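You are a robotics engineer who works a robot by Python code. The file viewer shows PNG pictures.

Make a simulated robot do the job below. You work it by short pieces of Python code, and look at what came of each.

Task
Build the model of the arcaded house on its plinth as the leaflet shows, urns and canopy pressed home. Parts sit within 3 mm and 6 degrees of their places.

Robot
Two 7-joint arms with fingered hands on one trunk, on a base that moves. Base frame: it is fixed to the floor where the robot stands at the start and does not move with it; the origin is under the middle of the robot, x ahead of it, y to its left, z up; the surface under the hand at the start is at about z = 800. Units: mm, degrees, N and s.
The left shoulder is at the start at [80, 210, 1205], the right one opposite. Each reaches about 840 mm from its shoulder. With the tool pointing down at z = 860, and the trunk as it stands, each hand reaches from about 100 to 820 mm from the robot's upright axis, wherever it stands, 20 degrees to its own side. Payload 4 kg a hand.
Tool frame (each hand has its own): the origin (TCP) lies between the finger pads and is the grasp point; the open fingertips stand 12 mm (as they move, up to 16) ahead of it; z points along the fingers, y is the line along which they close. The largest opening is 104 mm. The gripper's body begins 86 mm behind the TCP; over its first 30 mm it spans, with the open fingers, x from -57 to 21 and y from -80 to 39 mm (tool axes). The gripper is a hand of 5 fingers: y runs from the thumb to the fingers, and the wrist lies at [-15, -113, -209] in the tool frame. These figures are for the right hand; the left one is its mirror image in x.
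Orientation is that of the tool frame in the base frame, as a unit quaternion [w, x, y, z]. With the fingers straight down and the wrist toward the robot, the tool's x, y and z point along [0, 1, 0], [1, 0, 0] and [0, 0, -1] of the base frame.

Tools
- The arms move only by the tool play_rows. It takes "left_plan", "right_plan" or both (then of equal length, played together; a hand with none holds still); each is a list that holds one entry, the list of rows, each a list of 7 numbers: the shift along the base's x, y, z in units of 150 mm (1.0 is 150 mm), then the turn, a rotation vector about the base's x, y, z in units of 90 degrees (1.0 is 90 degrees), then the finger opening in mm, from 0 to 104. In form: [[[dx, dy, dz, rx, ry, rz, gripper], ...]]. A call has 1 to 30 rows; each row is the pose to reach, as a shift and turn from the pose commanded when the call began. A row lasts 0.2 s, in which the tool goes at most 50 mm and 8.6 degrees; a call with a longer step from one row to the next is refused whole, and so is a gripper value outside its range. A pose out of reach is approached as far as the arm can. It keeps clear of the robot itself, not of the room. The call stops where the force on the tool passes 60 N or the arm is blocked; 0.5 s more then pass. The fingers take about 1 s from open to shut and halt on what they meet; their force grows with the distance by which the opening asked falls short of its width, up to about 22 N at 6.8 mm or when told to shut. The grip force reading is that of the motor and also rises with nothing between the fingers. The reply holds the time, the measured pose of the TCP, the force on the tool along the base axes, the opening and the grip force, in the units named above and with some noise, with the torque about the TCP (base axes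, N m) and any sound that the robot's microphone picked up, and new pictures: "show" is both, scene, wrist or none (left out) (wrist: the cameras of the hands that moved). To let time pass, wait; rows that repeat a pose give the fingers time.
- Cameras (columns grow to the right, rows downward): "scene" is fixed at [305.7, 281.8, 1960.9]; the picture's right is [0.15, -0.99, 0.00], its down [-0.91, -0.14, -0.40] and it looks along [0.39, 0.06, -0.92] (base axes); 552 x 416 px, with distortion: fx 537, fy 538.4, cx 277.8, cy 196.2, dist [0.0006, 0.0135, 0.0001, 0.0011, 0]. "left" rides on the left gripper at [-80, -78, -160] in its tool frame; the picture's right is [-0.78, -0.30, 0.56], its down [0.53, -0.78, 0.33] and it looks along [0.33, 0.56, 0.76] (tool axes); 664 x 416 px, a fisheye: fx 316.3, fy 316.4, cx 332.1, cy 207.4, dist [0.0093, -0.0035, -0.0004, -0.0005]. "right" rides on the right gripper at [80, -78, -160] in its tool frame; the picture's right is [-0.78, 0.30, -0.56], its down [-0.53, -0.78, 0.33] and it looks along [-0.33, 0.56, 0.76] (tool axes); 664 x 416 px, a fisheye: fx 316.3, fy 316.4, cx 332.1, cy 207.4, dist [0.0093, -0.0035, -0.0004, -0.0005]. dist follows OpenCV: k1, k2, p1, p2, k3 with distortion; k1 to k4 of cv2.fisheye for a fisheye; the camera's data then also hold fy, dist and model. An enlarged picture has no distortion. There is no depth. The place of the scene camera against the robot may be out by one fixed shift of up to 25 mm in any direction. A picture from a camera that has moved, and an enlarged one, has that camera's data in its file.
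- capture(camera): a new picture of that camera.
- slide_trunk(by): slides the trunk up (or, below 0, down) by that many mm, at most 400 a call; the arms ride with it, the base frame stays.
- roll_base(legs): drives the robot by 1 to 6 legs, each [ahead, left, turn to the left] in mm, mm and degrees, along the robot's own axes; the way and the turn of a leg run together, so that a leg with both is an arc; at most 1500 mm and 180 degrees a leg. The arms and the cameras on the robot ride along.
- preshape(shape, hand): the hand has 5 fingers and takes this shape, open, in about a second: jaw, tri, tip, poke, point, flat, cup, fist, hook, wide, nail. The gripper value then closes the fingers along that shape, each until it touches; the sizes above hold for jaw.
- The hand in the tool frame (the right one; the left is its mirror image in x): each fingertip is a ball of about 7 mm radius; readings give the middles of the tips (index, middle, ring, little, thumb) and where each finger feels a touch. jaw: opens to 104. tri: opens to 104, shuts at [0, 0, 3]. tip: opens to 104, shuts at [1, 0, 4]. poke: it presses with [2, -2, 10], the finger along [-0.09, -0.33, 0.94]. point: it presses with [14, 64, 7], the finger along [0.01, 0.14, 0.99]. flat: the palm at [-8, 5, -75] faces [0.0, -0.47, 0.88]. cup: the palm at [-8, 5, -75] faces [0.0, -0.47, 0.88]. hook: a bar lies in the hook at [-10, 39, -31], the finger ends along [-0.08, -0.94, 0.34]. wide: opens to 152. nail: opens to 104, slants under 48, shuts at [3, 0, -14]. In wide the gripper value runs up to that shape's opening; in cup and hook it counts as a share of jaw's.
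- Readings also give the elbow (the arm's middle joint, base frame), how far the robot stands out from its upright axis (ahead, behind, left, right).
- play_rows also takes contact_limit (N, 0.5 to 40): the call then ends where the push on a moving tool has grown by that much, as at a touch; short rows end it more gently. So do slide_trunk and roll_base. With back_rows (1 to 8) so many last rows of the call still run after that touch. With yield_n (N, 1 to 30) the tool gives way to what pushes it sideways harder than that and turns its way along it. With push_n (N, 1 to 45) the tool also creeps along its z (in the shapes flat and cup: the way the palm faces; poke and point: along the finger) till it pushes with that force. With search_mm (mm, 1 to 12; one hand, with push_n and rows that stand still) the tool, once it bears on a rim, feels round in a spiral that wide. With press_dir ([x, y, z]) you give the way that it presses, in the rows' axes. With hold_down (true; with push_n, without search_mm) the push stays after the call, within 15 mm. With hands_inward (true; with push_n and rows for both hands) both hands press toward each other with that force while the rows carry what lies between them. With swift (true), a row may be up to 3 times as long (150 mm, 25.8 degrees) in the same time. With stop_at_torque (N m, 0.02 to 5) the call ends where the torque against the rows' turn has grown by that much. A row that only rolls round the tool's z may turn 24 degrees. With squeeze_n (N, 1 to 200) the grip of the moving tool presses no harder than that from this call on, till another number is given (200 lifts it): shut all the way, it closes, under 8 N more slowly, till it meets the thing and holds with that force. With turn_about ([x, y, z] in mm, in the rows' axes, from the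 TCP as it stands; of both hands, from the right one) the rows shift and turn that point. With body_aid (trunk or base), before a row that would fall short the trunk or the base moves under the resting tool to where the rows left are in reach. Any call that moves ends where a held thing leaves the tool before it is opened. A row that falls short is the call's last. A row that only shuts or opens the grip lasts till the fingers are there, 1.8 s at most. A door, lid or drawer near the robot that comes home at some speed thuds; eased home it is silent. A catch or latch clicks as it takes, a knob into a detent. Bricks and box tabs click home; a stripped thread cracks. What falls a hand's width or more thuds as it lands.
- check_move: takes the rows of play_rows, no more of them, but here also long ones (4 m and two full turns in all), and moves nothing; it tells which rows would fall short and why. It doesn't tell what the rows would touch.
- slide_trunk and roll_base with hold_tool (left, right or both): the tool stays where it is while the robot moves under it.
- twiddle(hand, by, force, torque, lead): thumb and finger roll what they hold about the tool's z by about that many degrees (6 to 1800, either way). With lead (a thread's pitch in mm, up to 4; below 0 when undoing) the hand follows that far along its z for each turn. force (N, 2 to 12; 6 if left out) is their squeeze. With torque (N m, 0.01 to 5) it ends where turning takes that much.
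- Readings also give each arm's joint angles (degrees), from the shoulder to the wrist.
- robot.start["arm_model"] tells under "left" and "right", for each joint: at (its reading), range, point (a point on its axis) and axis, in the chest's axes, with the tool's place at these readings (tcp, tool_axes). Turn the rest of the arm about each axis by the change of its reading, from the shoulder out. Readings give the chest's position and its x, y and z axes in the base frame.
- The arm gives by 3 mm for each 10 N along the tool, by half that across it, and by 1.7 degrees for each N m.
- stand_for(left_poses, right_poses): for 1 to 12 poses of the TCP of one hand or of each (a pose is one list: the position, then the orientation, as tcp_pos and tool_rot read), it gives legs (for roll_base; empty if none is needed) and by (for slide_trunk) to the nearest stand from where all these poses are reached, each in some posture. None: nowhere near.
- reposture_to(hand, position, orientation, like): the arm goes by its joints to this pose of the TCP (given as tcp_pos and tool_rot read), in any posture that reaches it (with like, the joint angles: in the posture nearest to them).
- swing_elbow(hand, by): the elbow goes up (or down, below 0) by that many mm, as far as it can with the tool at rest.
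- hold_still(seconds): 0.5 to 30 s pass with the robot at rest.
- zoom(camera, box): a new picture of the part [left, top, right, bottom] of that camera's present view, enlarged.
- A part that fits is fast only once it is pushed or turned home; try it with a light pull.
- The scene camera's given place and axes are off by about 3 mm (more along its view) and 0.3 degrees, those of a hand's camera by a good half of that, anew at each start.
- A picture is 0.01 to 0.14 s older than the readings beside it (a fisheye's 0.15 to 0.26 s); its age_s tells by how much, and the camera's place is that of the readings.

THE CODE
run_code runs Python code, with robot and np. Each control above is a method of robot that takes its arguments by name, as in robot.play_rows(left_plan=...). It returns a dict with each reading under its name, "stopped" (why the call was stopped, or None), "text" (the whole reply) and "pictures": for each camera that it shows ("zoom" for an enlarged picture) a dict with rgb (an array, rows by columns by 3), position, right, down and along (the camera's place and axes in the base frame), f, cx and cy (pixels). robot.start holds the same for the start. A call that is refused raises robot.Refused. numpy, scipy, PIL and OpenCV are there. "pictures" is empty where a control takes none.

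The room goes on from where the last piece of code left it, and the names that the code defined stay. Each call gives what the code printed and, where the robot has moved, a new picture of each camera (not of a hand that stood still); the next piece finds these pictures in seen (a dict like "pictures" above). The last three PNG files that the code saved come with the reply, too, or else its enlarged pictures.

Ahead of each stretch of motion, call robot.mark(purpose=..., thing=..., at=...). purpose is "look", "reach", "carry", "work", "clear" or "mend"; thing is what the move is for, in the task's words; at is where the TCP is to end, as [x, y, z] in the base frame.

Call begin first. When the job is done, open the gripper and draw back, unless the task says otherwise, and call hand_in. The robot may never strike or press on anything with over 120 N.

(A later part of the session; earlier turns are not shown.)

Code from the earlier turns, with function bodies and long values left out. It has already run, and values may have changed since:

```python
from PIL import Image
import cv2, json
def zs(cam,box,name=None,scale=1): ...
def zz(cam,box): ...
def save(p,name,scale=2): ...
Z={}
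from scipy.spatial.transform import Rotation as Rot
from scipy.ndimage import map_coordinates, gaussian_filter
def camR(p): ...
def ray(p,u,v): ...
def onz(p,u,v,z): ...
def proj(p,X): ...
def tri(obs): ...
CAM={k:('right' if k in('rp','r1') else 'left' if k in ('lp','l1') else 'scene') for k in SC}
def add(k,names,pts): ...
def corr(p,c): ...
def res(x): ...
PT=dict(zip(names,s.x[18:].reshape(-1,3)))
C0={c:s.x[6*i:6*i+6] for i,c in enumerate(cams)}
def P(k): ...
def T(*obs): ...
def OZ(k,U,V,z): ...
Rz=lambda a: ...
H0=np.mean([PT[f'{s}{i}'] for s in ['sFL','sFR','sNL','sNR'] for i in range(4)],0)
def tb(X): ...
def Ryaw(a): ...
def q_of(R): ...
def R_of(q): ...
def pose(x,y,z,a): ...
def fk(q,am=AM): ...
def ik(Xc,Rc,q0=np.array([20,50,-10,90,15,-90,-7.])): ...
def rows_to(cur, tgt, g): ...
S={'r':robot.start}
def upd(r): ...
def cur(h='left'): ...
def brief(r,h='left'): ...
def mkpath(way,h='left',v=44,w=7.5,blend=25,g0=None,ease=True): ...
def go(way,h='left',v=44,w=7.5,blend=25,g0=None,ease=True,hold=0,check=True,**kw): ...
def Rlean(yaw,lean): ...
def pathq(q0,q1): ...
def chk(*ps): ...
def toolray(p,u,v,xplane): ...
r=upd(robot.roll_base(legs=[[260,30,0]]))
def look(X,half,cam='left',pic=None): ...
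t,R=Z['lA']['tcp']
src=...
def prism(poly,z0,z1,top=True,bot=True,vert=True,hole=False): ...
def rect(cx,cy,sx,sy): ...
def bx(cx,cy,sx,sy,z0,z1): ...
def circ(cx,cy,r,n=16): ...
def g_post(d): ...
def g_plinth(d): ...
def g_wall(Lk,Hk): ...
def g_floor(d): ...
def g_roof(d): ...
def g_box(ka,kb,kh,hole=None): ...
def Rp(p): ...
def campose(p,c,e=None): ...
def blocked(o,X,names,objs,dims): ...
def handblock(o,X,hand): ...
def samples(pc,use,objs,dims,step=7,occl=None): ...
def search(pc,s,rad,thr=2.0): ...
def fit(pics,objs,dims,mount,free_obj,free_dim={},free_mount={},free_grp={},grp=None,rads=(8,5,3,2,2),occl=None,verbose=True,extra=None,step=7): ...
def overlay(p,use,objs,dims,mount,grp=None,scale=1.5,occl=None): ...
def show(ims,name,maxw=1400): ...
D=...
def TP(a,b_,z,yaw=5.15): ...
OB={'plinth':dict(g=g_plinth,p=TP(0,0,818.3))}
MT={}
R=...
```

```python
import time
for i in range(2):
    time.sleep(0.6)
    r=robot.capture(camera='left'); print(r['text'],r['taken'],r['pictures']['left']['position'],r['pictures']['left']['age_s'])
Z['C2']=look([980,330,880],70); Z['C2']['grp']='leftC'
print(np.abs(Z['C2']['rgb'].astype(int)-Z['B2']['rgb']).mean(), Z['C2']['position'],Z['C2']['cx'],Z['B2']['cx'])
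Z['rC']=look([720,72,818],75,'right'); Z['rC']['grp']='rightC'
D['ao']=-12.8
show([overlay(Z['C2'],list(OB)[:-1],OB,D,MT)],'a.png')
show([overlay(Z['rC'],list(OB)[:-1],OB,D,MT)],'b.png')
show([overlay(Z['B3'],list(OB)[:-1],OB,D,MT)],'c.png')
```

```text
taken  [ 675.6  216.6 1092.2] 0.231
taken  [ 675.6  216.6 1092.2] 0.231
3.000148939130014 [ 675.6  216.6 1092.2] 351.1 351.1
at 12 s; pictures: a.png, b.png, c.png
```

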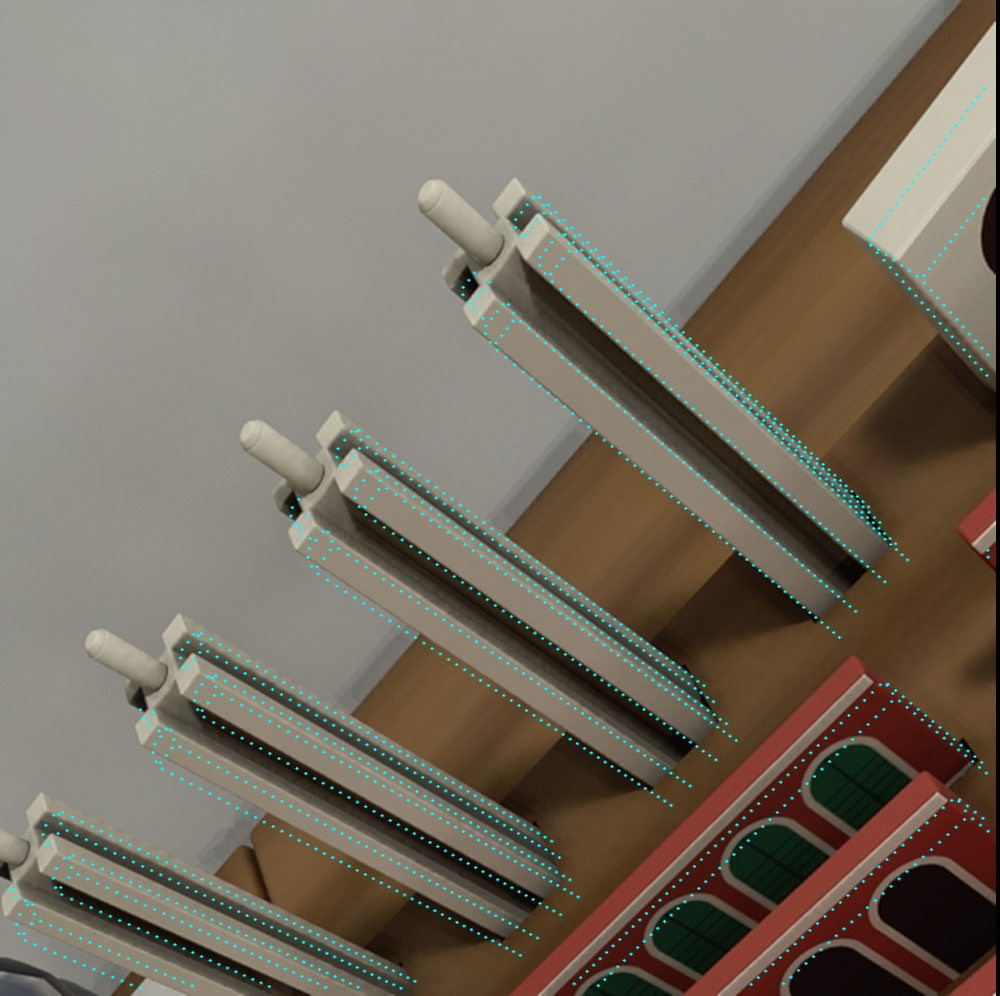

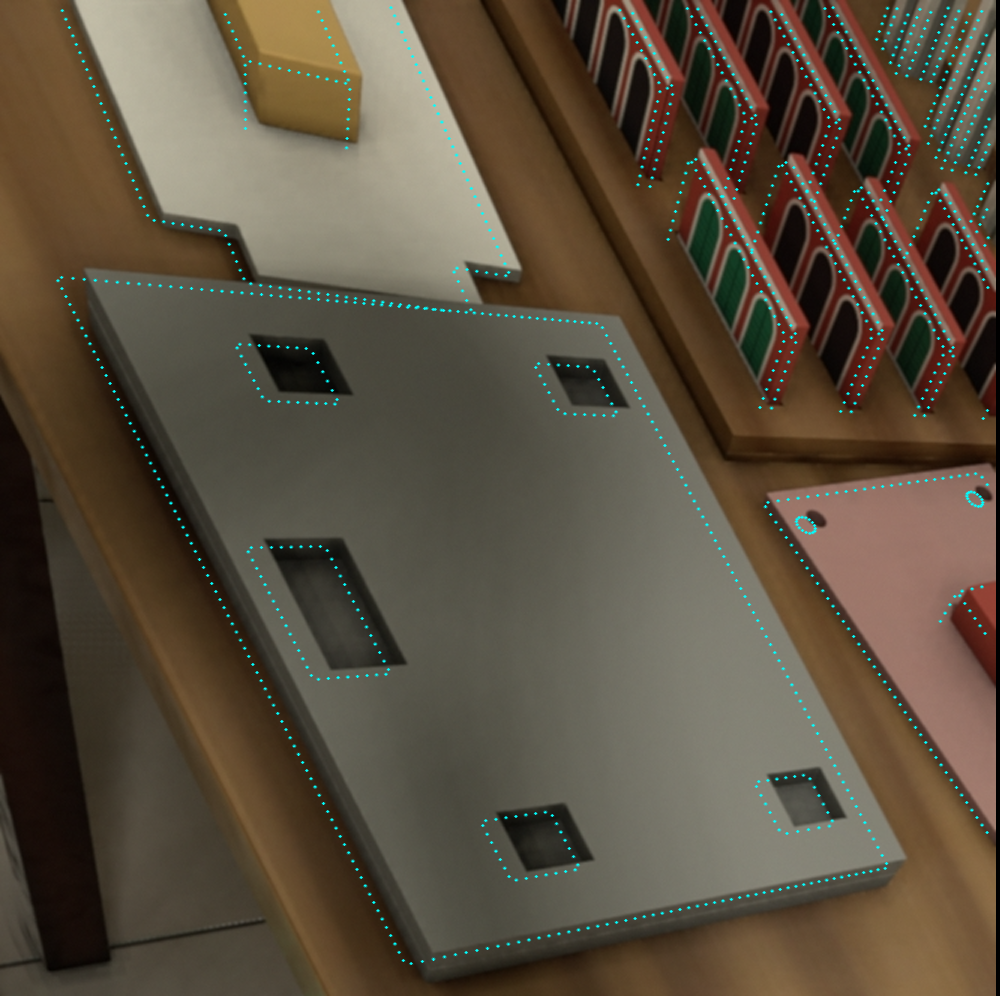

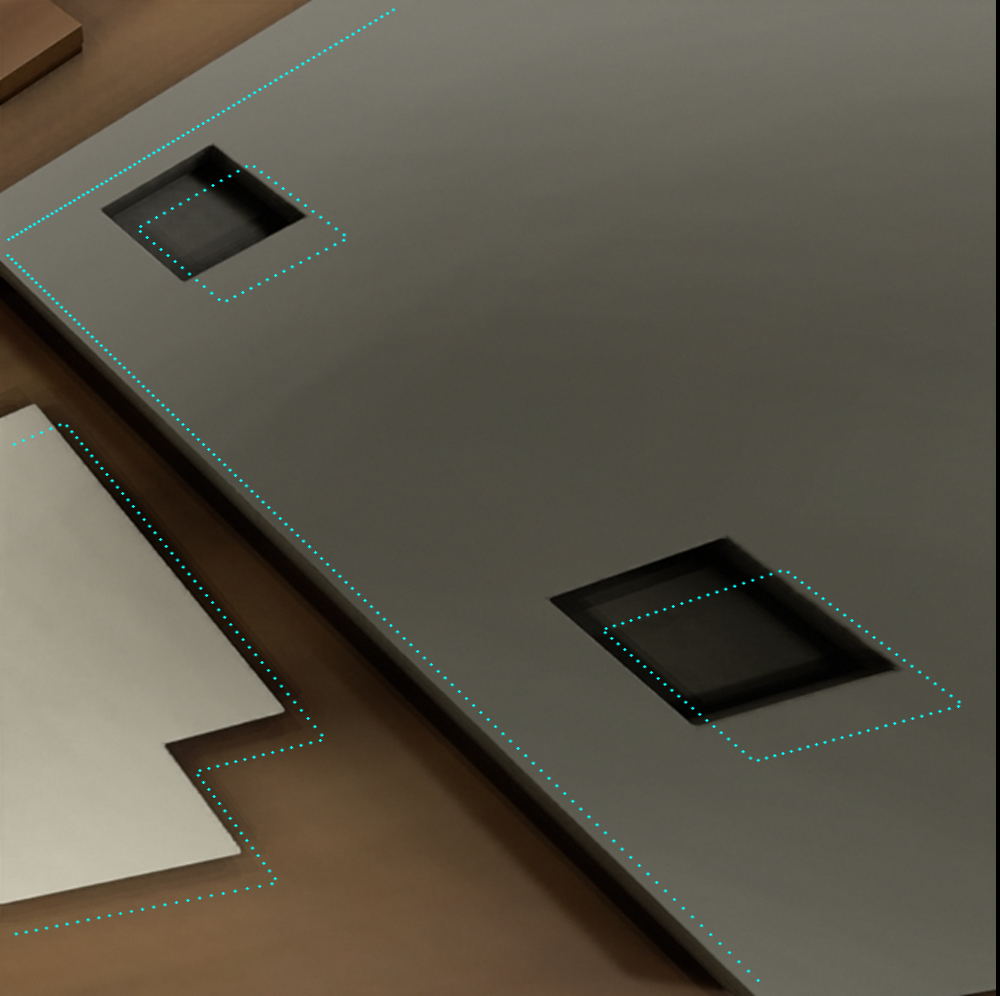

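```python
t0=time.time()
allp=['p1','p2','p3','p4']; allW=['W1','W2','W3','W4','w1','w2','w3','w4']
for n in allW: OB[n]['keep']=lambda e,f1,f2: not(e[0,2]==e[1,2] and min(f1,f2)>0 and abs(e[3,0])>.5)   # skip the top edge next to the white stripe
pics=[(Z['plinth'],['plinth']),(Z['rp'],['plinth','floor','roof']),(Z['lp'],['plinth','floor','roof']),(Z['lA'],['plinth','roof']),(Z['roof'],['roof']),(Z['floor'],['floor']),(Z['l1'],['floor','roof','plinth']),(Z['r1'],['roof'])]
GR={}
fit(pics,OB,D,MT,{'plinth':[3,3,1,0,0,1],'floor':[3,3,1,0,0,1],'roof':[3,3,1,0,0,1]},
    {k:2 for k in ['ao','PA','PB','sk','sa','sw','sl','fa','fb','fa2','fb2','fh','ra','rb','rba','rbb','rh','rr']}|{'ha':.3,'hb':.3},
    {'scene':[5,5,5,.3,.3,.3],'left':[1.5,1.5,1.5,.2,.2,.2],'right':[1.5,1.5,1.5,.2,.2,.2]},{'leftA':[.4,.4,.4,.05,.05,.05]},GR,rads=(6,3,2),step=12)
print(time.time()-t0)
pics=[(Z['posts'],allp),(Z['l2'],allp+allW+['porch']),(Z['l3'],allp+allW+['porch']),(Z['wallsL'],allW),(Z['wallsS'],allW+['porch']),(Z['r1'],allW+['porch']),(Z['l1'],allW+['porch'])]
fit(pics,OB,D,MT,{n:[2,2,1,0,0,1] for n in allp+allW+['porch']},{k:1 for k in ['pw','pg','wt','LL','LS','poa','pob']},grp=GR,rads=(4,3,2),step=12)
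for n in allp+allW+['porch']: print(n,tb(OB[n]['p'][:3]))
print(time.time()-t0)
```

```text
fit n 1938 found 1.00 med 0.14 px
   plinth [702.71  72.56 819.1    0.     0.     5.15] sd [1.01 0.98 0.54 0.11]
   floor [685.19 296.95 804.78   0.     0.     1.05] sd [1.07 0.97 0.58 0.14]
   roof [879.63  49.53 804.3    0.     0.    12.91] sd [1.15 1.13 0.59 0.12]
   mount scene [ 8.09  8.85  8.76 -0.16 -0.09  0.09] sd [2.26 2.41 1.75 0.12 0.11 0.11]
   mount left [ 1.13 -0.69 -0.06 -0.08  0.12  0.01] sd [0.96 0.94 0.92 0.07 0.06 0.09]
   mount right [-1.11 -1.05  0.89 -0.18  0.1   0.01] sd [1.02 0.96 0.83 0.09 0.09 0.1 ]
   grp leftA [-0.15 -0.75  0.2   0.04 -0.01 -0.03]
   {'ao': -10.04, 'PA': 160.0, 'PB': 230.4, 'sk': 20.76, 'sa': -69.03, 'sw': 20.71, 'sl': 44.84, 'fa': 108.03, 'fb': 188.5, 'fa2': 68.44, 'fb2': 148.86, 'fh': 25.9, 'ra': 117.9, 'rb': 198.16, 'rba': 31.86, 'rbb': 63.51, 'rh': 19.85, 'rr': 3.7, 'ha': 44.97, 'hb': 85.13}
4.704681873321533
fit n 2524 found 0.96 med 0.29 px
   p1 [966.96 438.38 915.85   0.     0.     5.91] sd [0.6  0.15 0.84 0.38]
   p2 [972.45 388.54 916.19   0.     0.     5.54] sd [0.98 0.16 0.68 0.33]
   p3 [977.13 338.58 916.39   0.     0.     5.03] sd [1.04 0.11 0.69 0.43]
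   p4 [981.28 288.64 916.4    0.     0.     5.17] sd [0.83 0.06 0.7  0.35]
   W1 [799.11 352.73 853.22   0.     0.     5.12] sd [0.25 0.15 0.23 0.11]
   W2 [835.14 356.15 848.92   0.     0.     5.11] sd [0.25 0.14 0.22 0.11]
   W3 [871.11 359.36 852.8    0.     0.     5.13] sd [0.24 0.13 0.2  0.1 ]
   W4 [906.77 362.65 848.75   0.     0.     5.18] sd [0.25 0.14 0.2  0.1 ]
   w1 [814.16 207.88 847.6    0.     0.     5.12] sd [0.66 0.2  0.59 0.37]
   w2 [847.76 211.41 853.4    0.     0.     5.16] sd [0.24 0.13 0.27 0.27]
   w3 [883.87 214.69 849.     0.     0.     5.13] sd [0.29 0.13 0.28 0.29]
   w4 [919.76 218.03 852.78   0.     0.     5.12] sd [0.27 0.11 0.26 0.3 ]
   porch [982.13 222.69 863.19   0.     0.    12.5 ] sd [0.26 0.09 0.25 0.4 ]
   {'pw': 20.0, 'pg': 7.17, 'wt': 4.5, 'LL': 159.11, 'LS': 79.02, 'poa': 19.94, 'pob': 43.67}
p1 [294.23 340.72 915.85]
p2 [295.22 290.59 916.19]
p3 [295.4  240.4  916.39]
p4 [295.05 190.3  916.4 ]
W1 [119.37 270.48 853.22]
W2 [155.55 270.65 848.92]
W3 [191.66 270.63 852.8 ]
W4 [227.47 270.69 848.75]
w1 [121.35 124.87 847.6 ]
w2 [155.13 125.36 853.4 ]
w3 [191.39 125.39 849.  ]
w4 [227.43 125.49 852.78]
porch [289.97 124.54 863.19]
14.345396995544434
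at 12 s; pictures: none, as the robot has not moved
```

```python
D.update(pw=20,pg=7.6,wt=5,LL=159,LS=79,ha=45,hb=85,poa=20,pob=44)
robot.mark(purpose='reach',thing='first post',at=[967,438,908])
r=go([([880,395,962],Rlean(5.15,14),60),([967,433,952],Rlean(5.15,16),40)],g0=101,v=38)
print(r['left_fingertips'],r['chest position'],r['robot x, y, heading'])
```

```text
t 13.9 stop None | rpy [15.87  0.06  4.84] | tcp_pos=[964.6, 433.1, 953.7] contact_force=[-0.1, 0.2, 0.2] moment=[0.01, 0.01, 0.01] finger_gap=39.7 finger_force=0.1 joint angles=[19.8, 61.7, -10.7, 48.1, 0.9, -70.2, -11.7]
[[-1.1, 24.1, 4.1], [8.4, -4.0, -48.4], [25.1, -7.0, -55.9], [36.2, -7.9, -62.2], [-0.5, -26.3, 2.5]] [264.4, 30.3, 1203.9] [259.6, 30.1, 0.2]
at 14 s; pictures: scene, left
```

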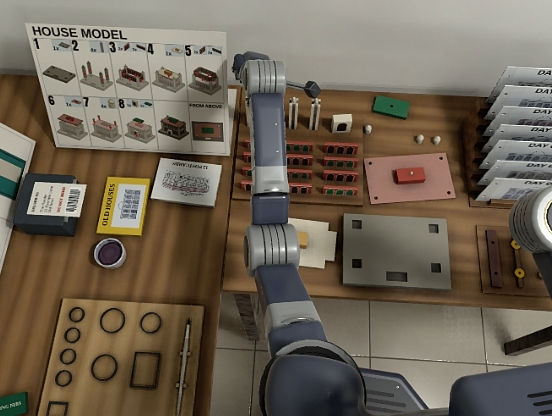

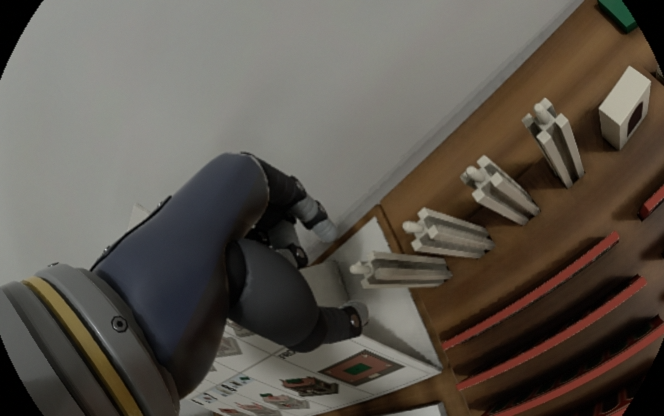

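```python
Z['D1']=look([967,420,900],75); Z['D2']=look([1010,225,840],70); Z['D3']=look([720,72,818],75,'right'); Z['D4']=look([980,320,880],80)
for k in('D1','D2','D4'): Z[k]['grp']='leftD'
Z['D3']['grp']='rightD'
use=list(OB)[:-1]
show([overlay(Z['D1'],use,OB,D,MT)],'a.png'); show([overlay(Z['D2'],use,OB,D,MT)],'b.png'); show([overlay(Z['D3'],use,OB,D,MT,scale=1)],'c.png')
t,R=cur(); print(R.T@(Z['D1']['position']-t))
```

```text
[ -79.62  -76.88 -160.41]
at 14 s; pictures: a.png, b.png, c.png
```

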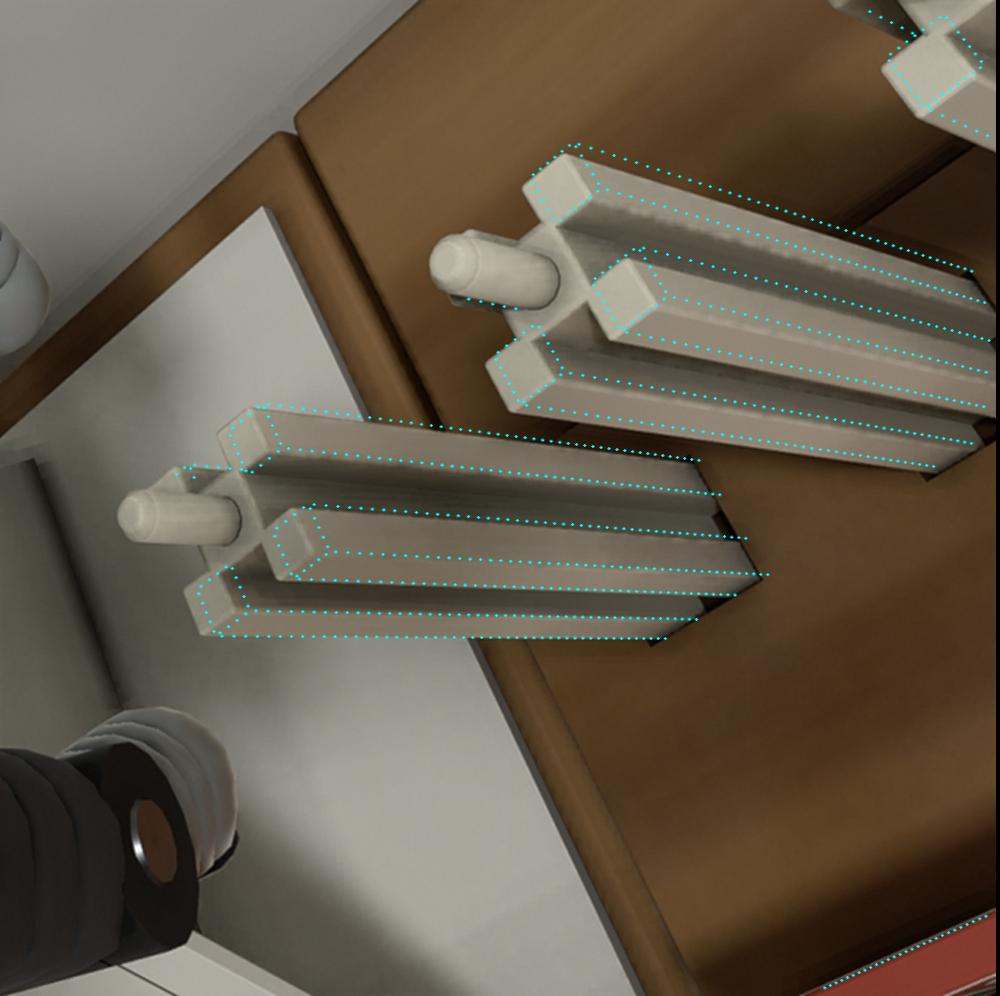

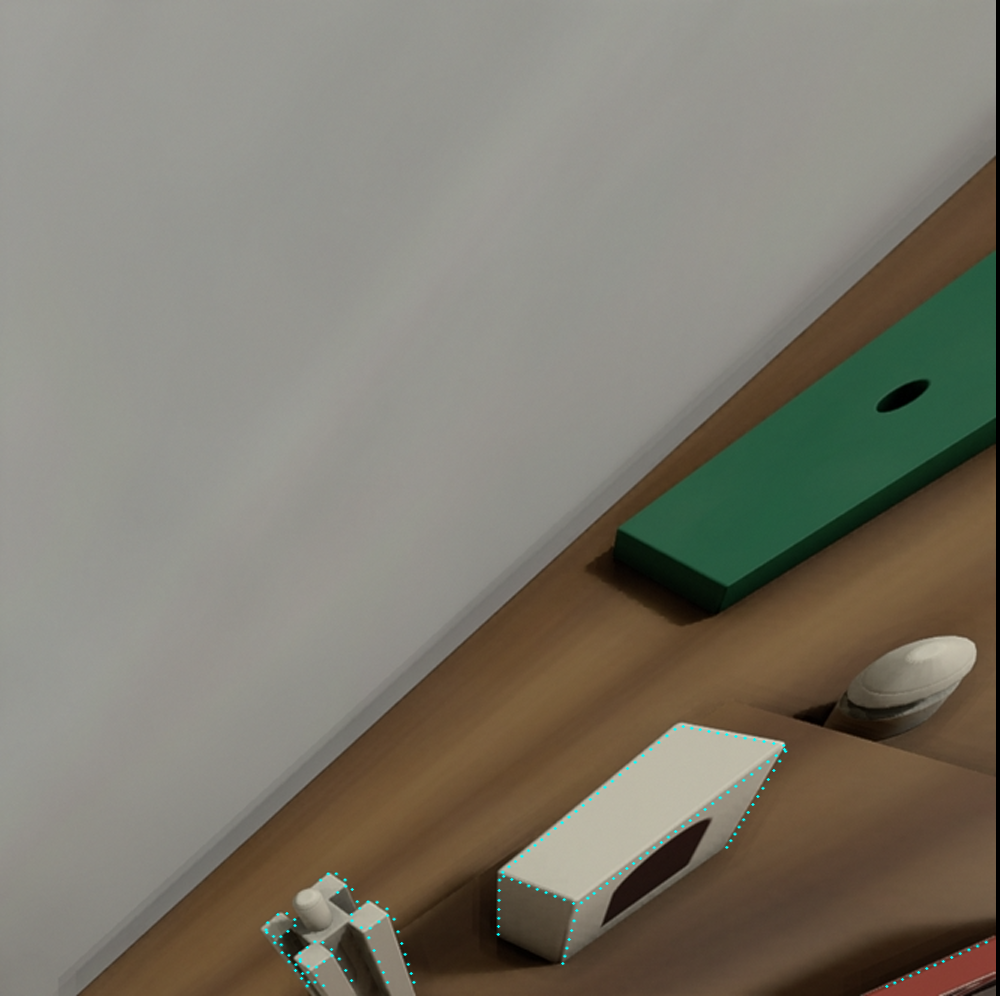

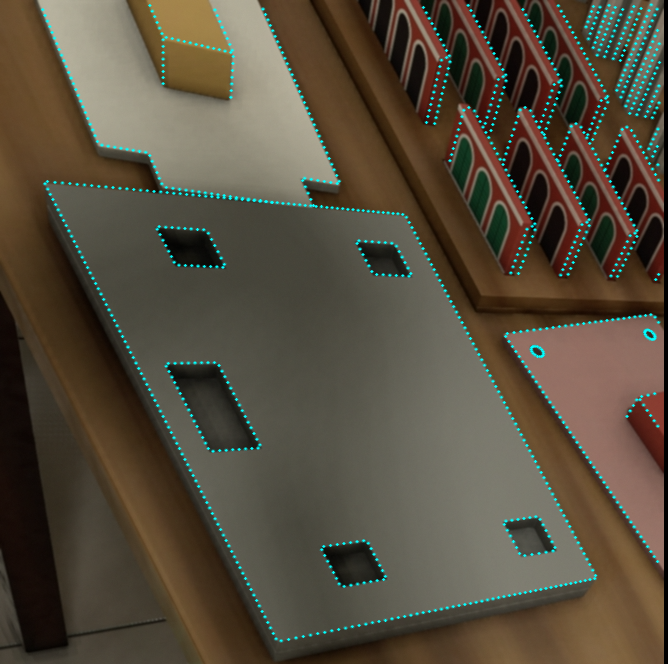

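```python
save(zz('right',[150,130,420,416]),'a.png',1.5)
save(zz('right',[260,20,560,270]),'b.png',1.5)
save(zz('left',[270,190,470,416]),'c.png',1.5)
```

```text
at 14 s; pictures: a.png, b.png, c.png
```

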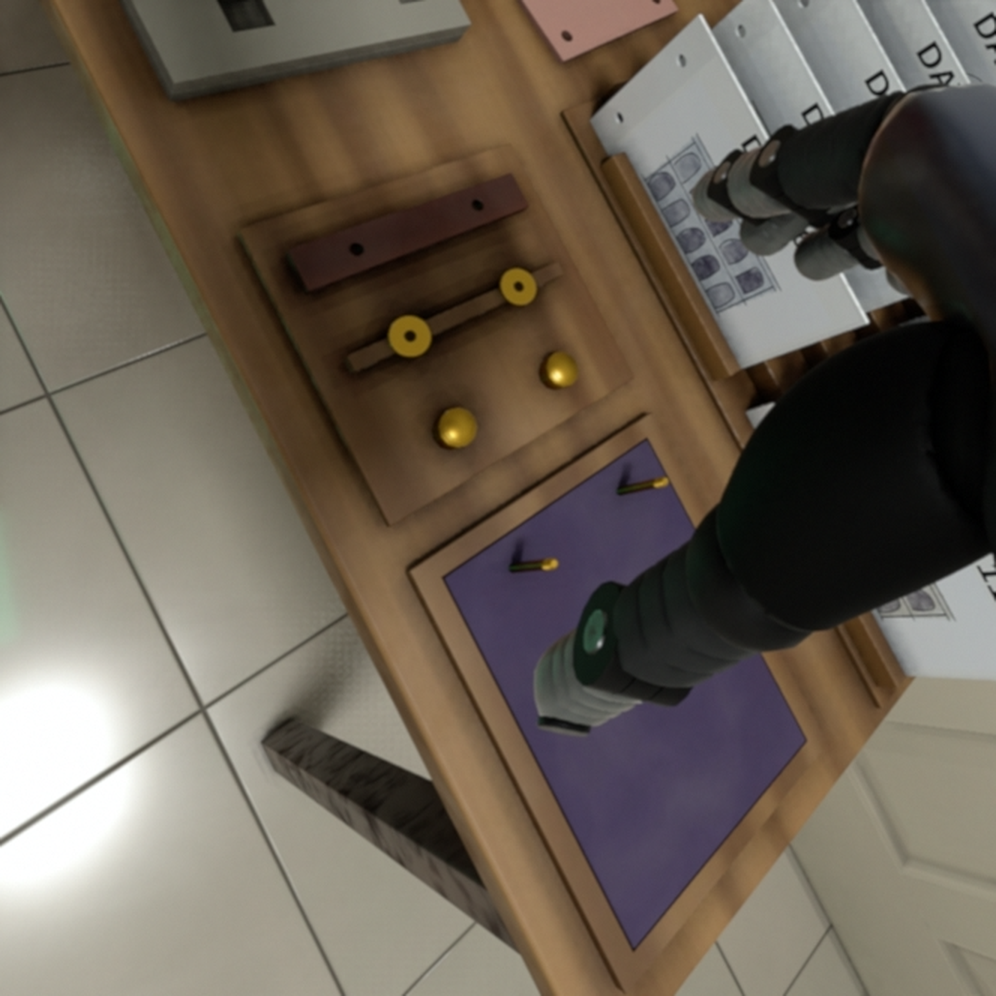

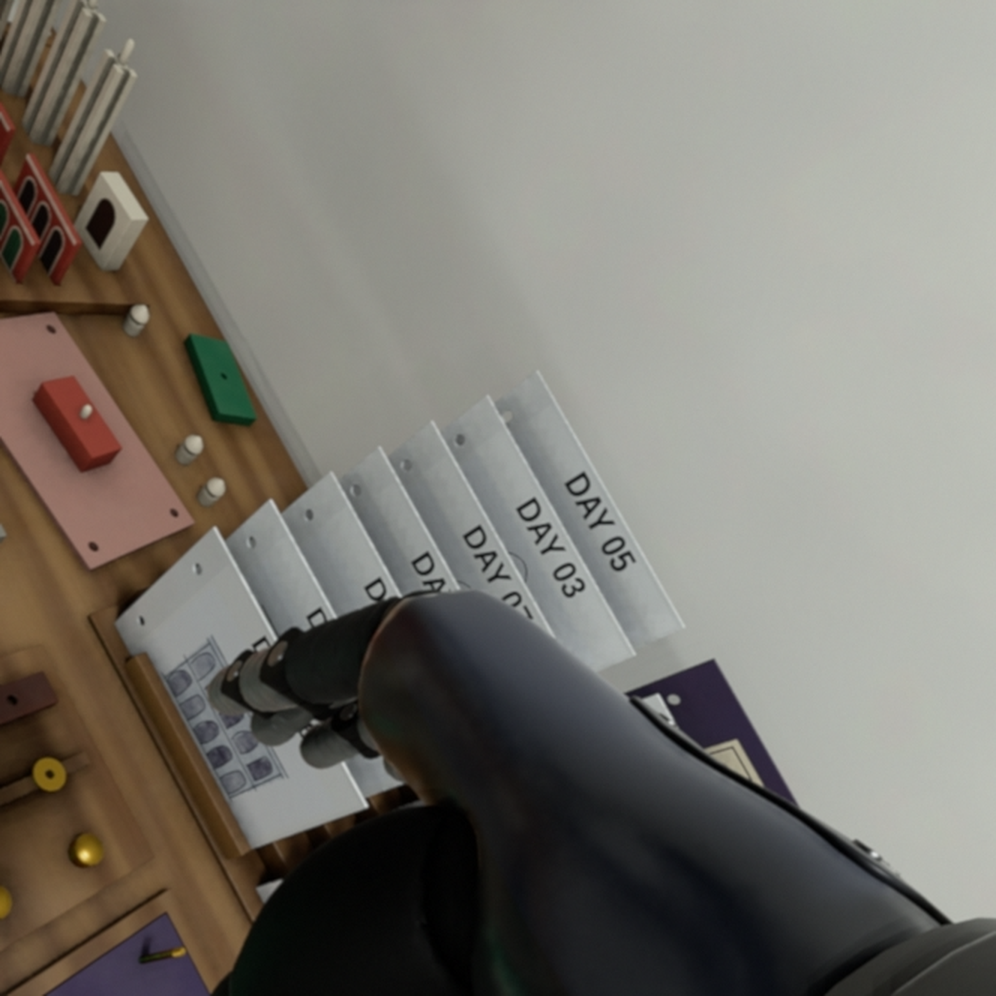

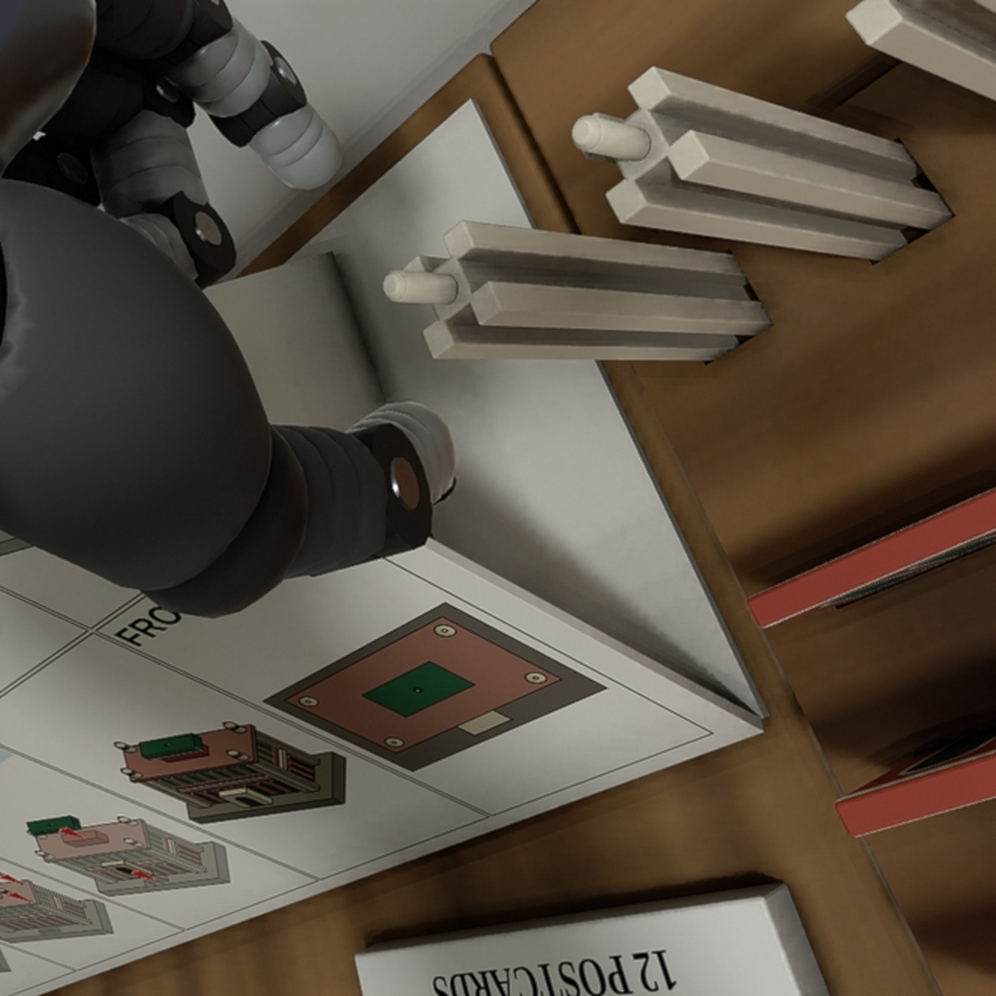

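```python
base_pics=[(Z['plinth'],['plinth']),(Z['rp'],['plinth','roof']),(Z['lp'],['plinth','roof']),(Z['lA'],['plinth','roof']),(Z['roof'],['roof']),(Z['l1'],['roof','plinth']),(Z['r1'],['roof']),(Z['D3'],['plinth','roof'])]
pics=base_pics+[(Z['posts'],allp),(Z['l2'],allp+['porch']),(Z['D1'],allp),(Z['D4'],allp),(Z['D2'],['porch']),(Z['wallsS'],['porch'])]
g3=[.4,.4,.4,.05,.05,.05]
fit(pics,OB,D,MT,{n:[2,2,2,0,0,1] for n in allp+['plinth','roof','porch']},{'pg':1,'poh':0.01},
    {'scene':[5,5,5,.3,.3,.3],'left':[1.5,1.5,1.5,.2,.2,.2],'right':[1.5,1.5,1.5,.2,.2,.2]},{'leftA':g3,'leftD':g3,'rightD':g3,'left0':g3},GR,rads=(10,6,3,2),step=14)
im=overlay(Z['D1'],use,OB,D,MT,GR)
pz=look(cur()[0],75); pc=campose(pz,MT['left'],GR['leftD']); im2=overlay(pz,use,OB,D,MT,GR)
t,R=cur()
for f in S['r']['left_fingertips']:
    X=t+R@f; d_=X-pc['position']; d_/=np.linalg.norm(d_); e1=np.cross(d_,[0,0,1]);e1/=np.linalg.norm(e1);e2=np.cross(d_,e1)
    for u,v in proj(pc,[X+7*(np.cos(a)*e1+np.sin(a)*e2) for a in np.linspace(0,6.28,30)]): cv2.circle(im2,(int(u*1.5),int(v*1.5)),1,(255,0,0),-1)
show([im2],'a.png')
```

```text
fit n 3195 found 0.99 med 0.22 px
   p1 [967.21 438.59 916.11   0.     0.     5.44] sd [0.61 0.51 0.66 0.28]
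   p2 [971.93 388.68 915.82   0.     0.     5.79] sd [0.59 0.51 0.66 0.24]
   p3 [976.52 338.68 915.68   0.     0.     5.35] sd [0.58 0.51 0.68 0.27]
   p4 [980.93 288.65 915.85   0.     0.     5.01] sd [0.58 0.5  0.68 0.22]
   plinth [702.92  72.55 819.74   0.     0.     5.17] sd [0.52 0.5  0.65 0.06]
   roof [879.68  49.62 805.3    0.     0.    12.92] sd [0.54 0.5  0.66 0.07]
   porch [982.54 222.55 863.86   0.     0.    12.42] sd [0.57 0.51 0.67 0.29]
   mount scene [ 7.34  8.86  8.32 -0.15 -0.05  0.07] sd [1.35 1.89 0.85 0.08 0.06 0.05]
   mount left [ 2.28 -0.92 -0.3  -0.05  0.01 -0.03] sd [0.64 0.57 0.6  0.05 0.04 0.05]
   mount right [-0.65 -0.84  0.64 -0.11  0.08  0.04] sd [0.75 0.66 0.69 0.06 0.06 0.06]
   grp leftA [-0.35 -1.05  0.37  0.05 -0.02 -0.06]
   grp leftD [ 0.4  -0.04  0.28 -0.01  0.01  0.03]
   grp rightD [ 0.1   0.05 -0.18 -0.01 -0.    0.04]
   grp left0 [-0.12  0.32 -0.47  0.   -0.01 -0.01]
   {'pg': 7.31, 'poh': 52.0}
at 14 s; pictures: a.png
```

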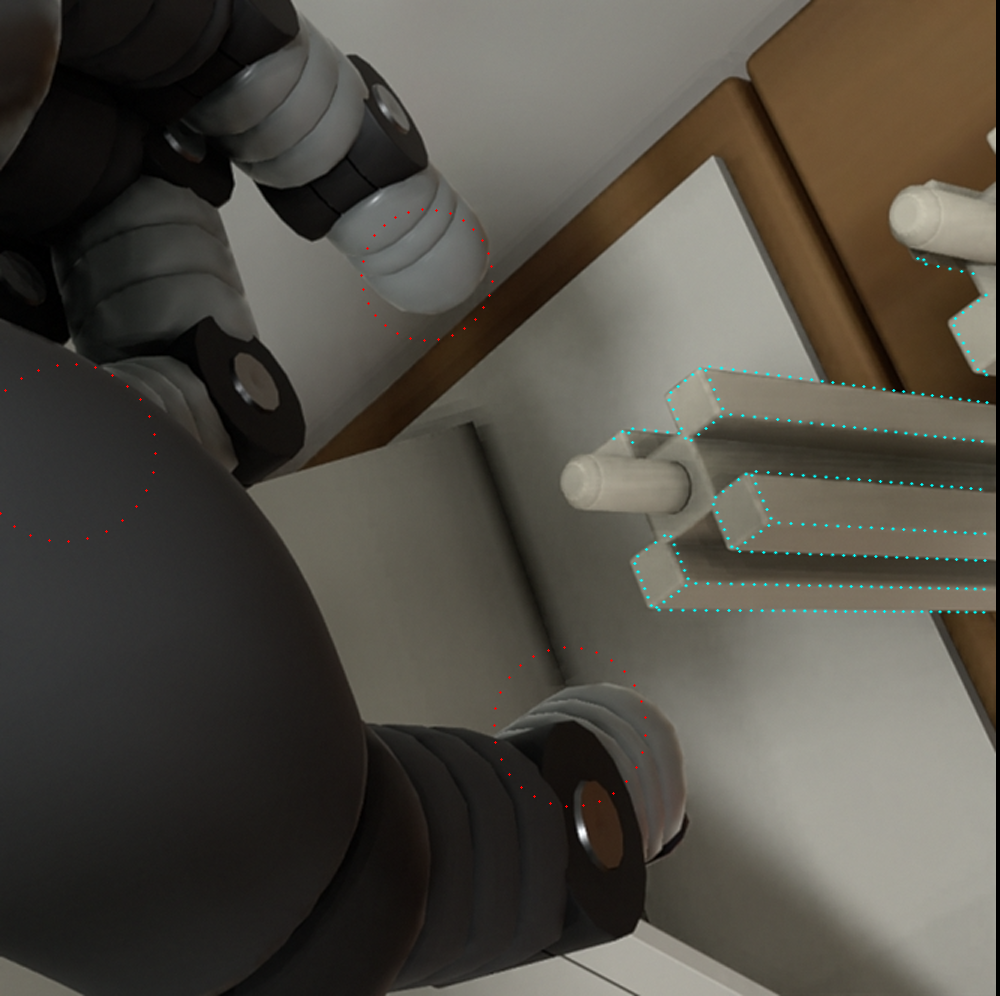

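```python
def grip(g,n=1,**kw):
    r=upd(robot.play_rows(left_plan=[[[0,0,0,0,0,0,g]]*n],**kw)); brief(r); print('   tips',r['left_fingertips'][0],r['left_fingertips'][4]); return r
Rg=Rlean(5.4,16); G=OB['p1']['p'][:3]+[0,0,-11]; tg=G-Rg@[-0.6,-0.7,3.3]; print(tg)
robot.mark(purpose='reach',thing='first post',at=list(tg))
r=go([(tg+[0,0,22],Rg,36),(tg,Rg,32)],g0=40,v=12,blend=8,contact_limit=4)
if not r['stopped']:
    r=grip(0,2)
    print(r['text'])
```

```text
[967.94 438.32 908.45]
t 16.8 stop None | rpy [16.02 -0.26  5.94] | tcp_pos=[969.2, 438.4, 908.6] contact_force=[-0.5, -0.7, 0.5] moment=[0.01, 0.0, -0.03] finger_gap=32.9 finger_force=0.1 joint angles=[19.6, 59.2, -11.0, 43.4, -0.5, -62.8, -10.0]
t 18.5 stop None | rpy [16.02 -0.26  5.94] | tcp_pos=[969.2, 438.5, 908.2] contact_force=[0.2, 0.0, -0.9] moment=[-0.01, 0.01, 0.04] finger_gap=12.7 finger_force=19.8 joint angles=[19.6, 59.1, -11.0, 43.3, -0.5, -62.8, -10.0]
   >> left_touch: [[-1.7, 8.9, 3.8], -, -, -, [-0.4, -11.8, 1.4]]
   tips [-1.5, 11.1, 3.9] [0.6, -15.1, 2.4]
time: 18.5
left_tcp_pos: [969.2, 438.5, 908.2]
left_tool_rot: [-0.102, 0.663, 0.736, 0.095]
left_contact_force: [0.2, 0.0, -0.9]
left_mean force: [-0.03, -0.12, 0.2]
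left_moment: [-0.01, 0.01, 0.04]
left_finger_gap: 12.7
left_finger_force: 19.8
left_shape: tip
left_fingertips: [[-1.5, 11.1, 3.9], [8.8, -3.8, -50.5], [24.1, -7.4, -58.6], [36.1, -7.4, -65.5], [0.6, -15.1, 2.4]]
left_touch: [[-1.7, 8.9, 3.8], -, -, -, [-0.4, -11.8, 1.4]]
left_joint angles: [19.6, 59.1, -11.0, 43.3, -0.5, -62.8, -10.0]
left_elbow: [571.6, 327.9, 1032.5]
right_tcp_pos: [639.3, -261.4, 1060.2]
right_tool_rot: [-0.001, 0.423, 0.906, 0.001]
right_contact_force: [0.4, -0.3, 1.0]
right_mean force: [-0.15, -0.11, 0.16]
right_moment: [-0.02, 0.0, 0.02]
right_finger_gap: 103.7
right_finger_force: 0.2
right_shape: jaw
right_fingertips: [[6.3, 57.6, 2.6], [-10.2, 59.1, 4.2], [-27.6, 58.8, 0.0], [-42.3, 56.6, -18.7], [0.1, -59.8, 3.0]]
right_joint angles: [-22.6, 104.6, 83.0, 116.5, -77.8, -115.1, -128.3]
right_elbow: [600.5, -50.1, 1278.0]
left joints allow a turn about the tool's z of: [40.0, -60.0]
trunk travel left (down, up): [-580.0, 260.0]
robot x, y, heading: [259.6, 30.2, 0.2]
stands out: [752.0, 270.0, 453.0, 425.0]
chest position: [264.5, 30.3, 1203.9]
chest axes: [[1.0, 0.0, -0.0032], [0.0, 1.0, -0.0006], [0.0032, 0.0006, 1.0]]
at 19 s; pictures: scene, left
```

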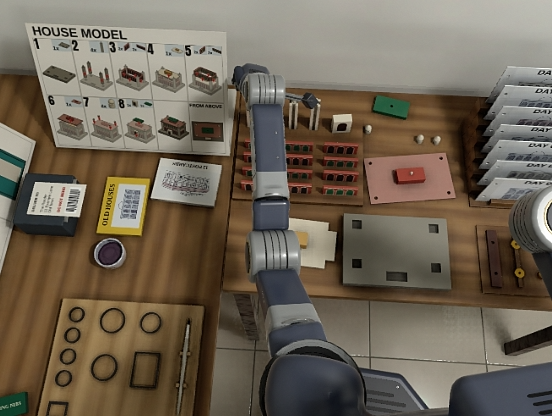

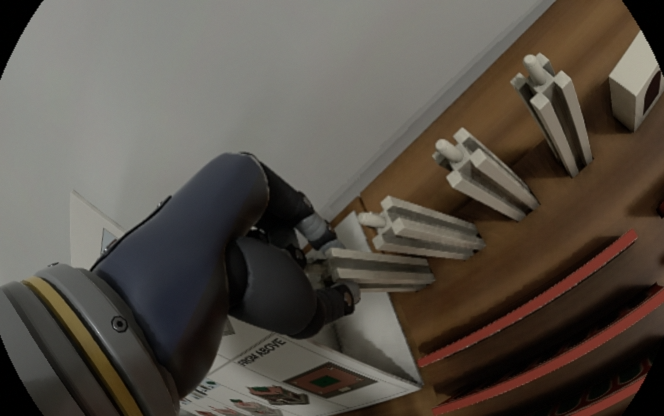

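```python
pcap=robot.capture(camera='left')['pictures']['left']; t,R=cur()
CM_t=R.T@(pcap['position']-t); CM_R=camR(pcap)@R; print(CM_t,np.round(CM_R,4).tolist())
st=robot.start; ts,Rs=np.array(st['left_tcp_pos']),R_of(st['left_tool_rot']); print(Rs.T@(st['pictures']['left']['position']-ts),np.round(camR(st['pictures']['left'])@Rs,4).tolist())
def HP(a,b_,z):   # house coordinates -> base frame
    p=OB['plinth']['p']; return Rz(p[5])@[a,b_,0]+[p[0],p[1],z]
Rg=Rlean(5.4,16); off=t-OB['p1']['p'][:3]
dst=HP(45,85,819.5+16+114)+off; print(dst)
robot.mark(purpose='carry',thing='first post',at=list(dst-[0,0,28]))
r=go([(t+[0,0,70],R,0),([885,405,980],Rg,0),([790,215,975],Rg,0),(dst,Rg,0)],blend=22,hold=2)
```

```text
[ -80.1   -78.34 -159.45] [[-0.7755, -0.2976, 0.5569], [0.5362, -0.7761, 0.332], [0.3334, 0.556, 0.7614]]
[ -80.23  -76.98 -160.06] [[-0.7762, -0.2945, 0.5574], [0.5343, -0.7766, 0.3338], [0.3345, 0.557, 0.7602]]
[742.06 161.17 941.59]
t 22.3 stop None | rpy [16.05  0.16  5.26] | tcp_pos=[742.0, 159.4, 940.4] contact_force=[0.2, 0.3, 0.0] moment=[0.0, -0.01, -0.02] finger_gap=13.0 finger_force=9.7 joint angles=[-3.2, 28.7, -26.7, 107.1, -20.3, -107.7, 18.9]
   >> left_touch: [[-1.0, 9.3, 4.1], -, -, -, [1.7, -11.1, 1.4]]
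at 22 s; pictures: scene, left
```

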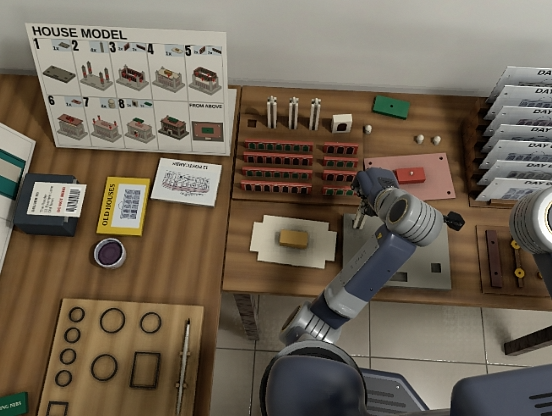

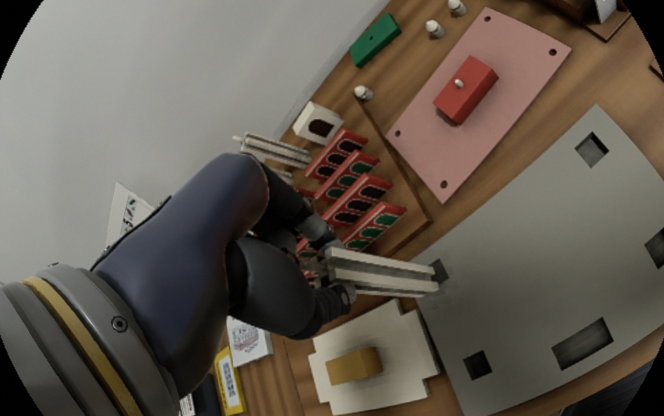

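```python
CM_t=np.array([-80.15,-77.7,-159.8]); CM_R=np.array([[-0.7758,-0.296,0.557],[0.5353,-0.7763,0.333],[0.334,0.5565,0.7608]]); U_,_,V_=np.linalg.svd(CM_R); CM_R=U_@V_
def toolpose(p): 
    R=camR(p).T@CM_R; return np.array(p['position'])-R@CM_t,R
def attach(n): 
    t,R=toolpose(robot.capture(camera='left')['pictures']['left']); p=OB[n]['p']; OB[n]['inhand']=(R.T@(p[:3]-t),R.T@Rp(p))
def follow(n,pose_=None):
    t,R=pose_ or toolpose(robot.capture(camera='left')['pictures']['left']); a,B=OB[n]['inhand']
    OB[n]['p'][:3]=t+R@a; OB[n]['p'][3:]=Rot.from_matrix(R@B).as_euler('xyz',degrees=True)
def handcaps(t,R):
    tips=np.array(S['r']['left_fingertips']); i,th=tips[0],tips[4]
    L=[(i,i+[0,5,-15],8.5),(i+[0,5,-15],[-2,30,-40],10),([-2,30,-40],[-2,25,-80],14),(th,th+[-2,-14,-20],10),(th+[-2,-14,-20],[-8,-45,-55],15),([-8,-45,-55],[0,-35,-95],24),([9,2,-34],[9,27,-36],9)]
    if S['r']['left_shape']!='tip':
        for f in tips[1:4]: L+=[(f,f+[0,5,-15],8.5),(f+[0,5,-15],[f[0],30,-40],10)]
    return [(t+R@np.array(a,float),t+R@np.array(b_,float),r_) for a,b_,r_ in L]
cnt=[0]
def views(spec):
    """spec: list of (cam,X,half)"""
    cnt[0]+=1; caps={c:robot.capture(camera=c)['pictures'][c] for c in set([s[0] for s in spec]+['left'])}
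    tp=toolpose(caps['left']); hc=handcaps(*tp); out=[]
    for c,X,half in spec:
        z=look(np.array(X,float),half,c,caps[c]); z['grp']=f'{c}_{cnt[0]}' if c!='scene' else None; z['hand']=hc; out.append(z)
    return out,tp
p=OB['p1']['p']; t0_,R0_=toolpose(pcap); OB['p1']['inhand']=(R0_.T@(p[:3]-t0_),R0_.T@Rp(p)); follow('p1'); print(OB['p1']['p'])
V,tp=views([('left',HP(45,85,860),66),('left',HP(0,0,819),150),('right',HP(45,85,860),35),('scene',HP(45,85,860),35)])
print(tp[0],cur()[0])
show([overlay(V[0],['p1','plinth'],OB,D,MT)],'a.png'); show([overlay(V[2],['p1','plinth'],OB,D,MT,scale=1),overlay(V[3],['p1','plinth'],OB,D,MT)],'b.png')
```

```text
[741.08 159.46 949.55   0.05   0.43   4.95]
[742.27 159.38 941.2 ] [742.  159.4 940.4]
at 22 s; pictures: a.png, b.png
```

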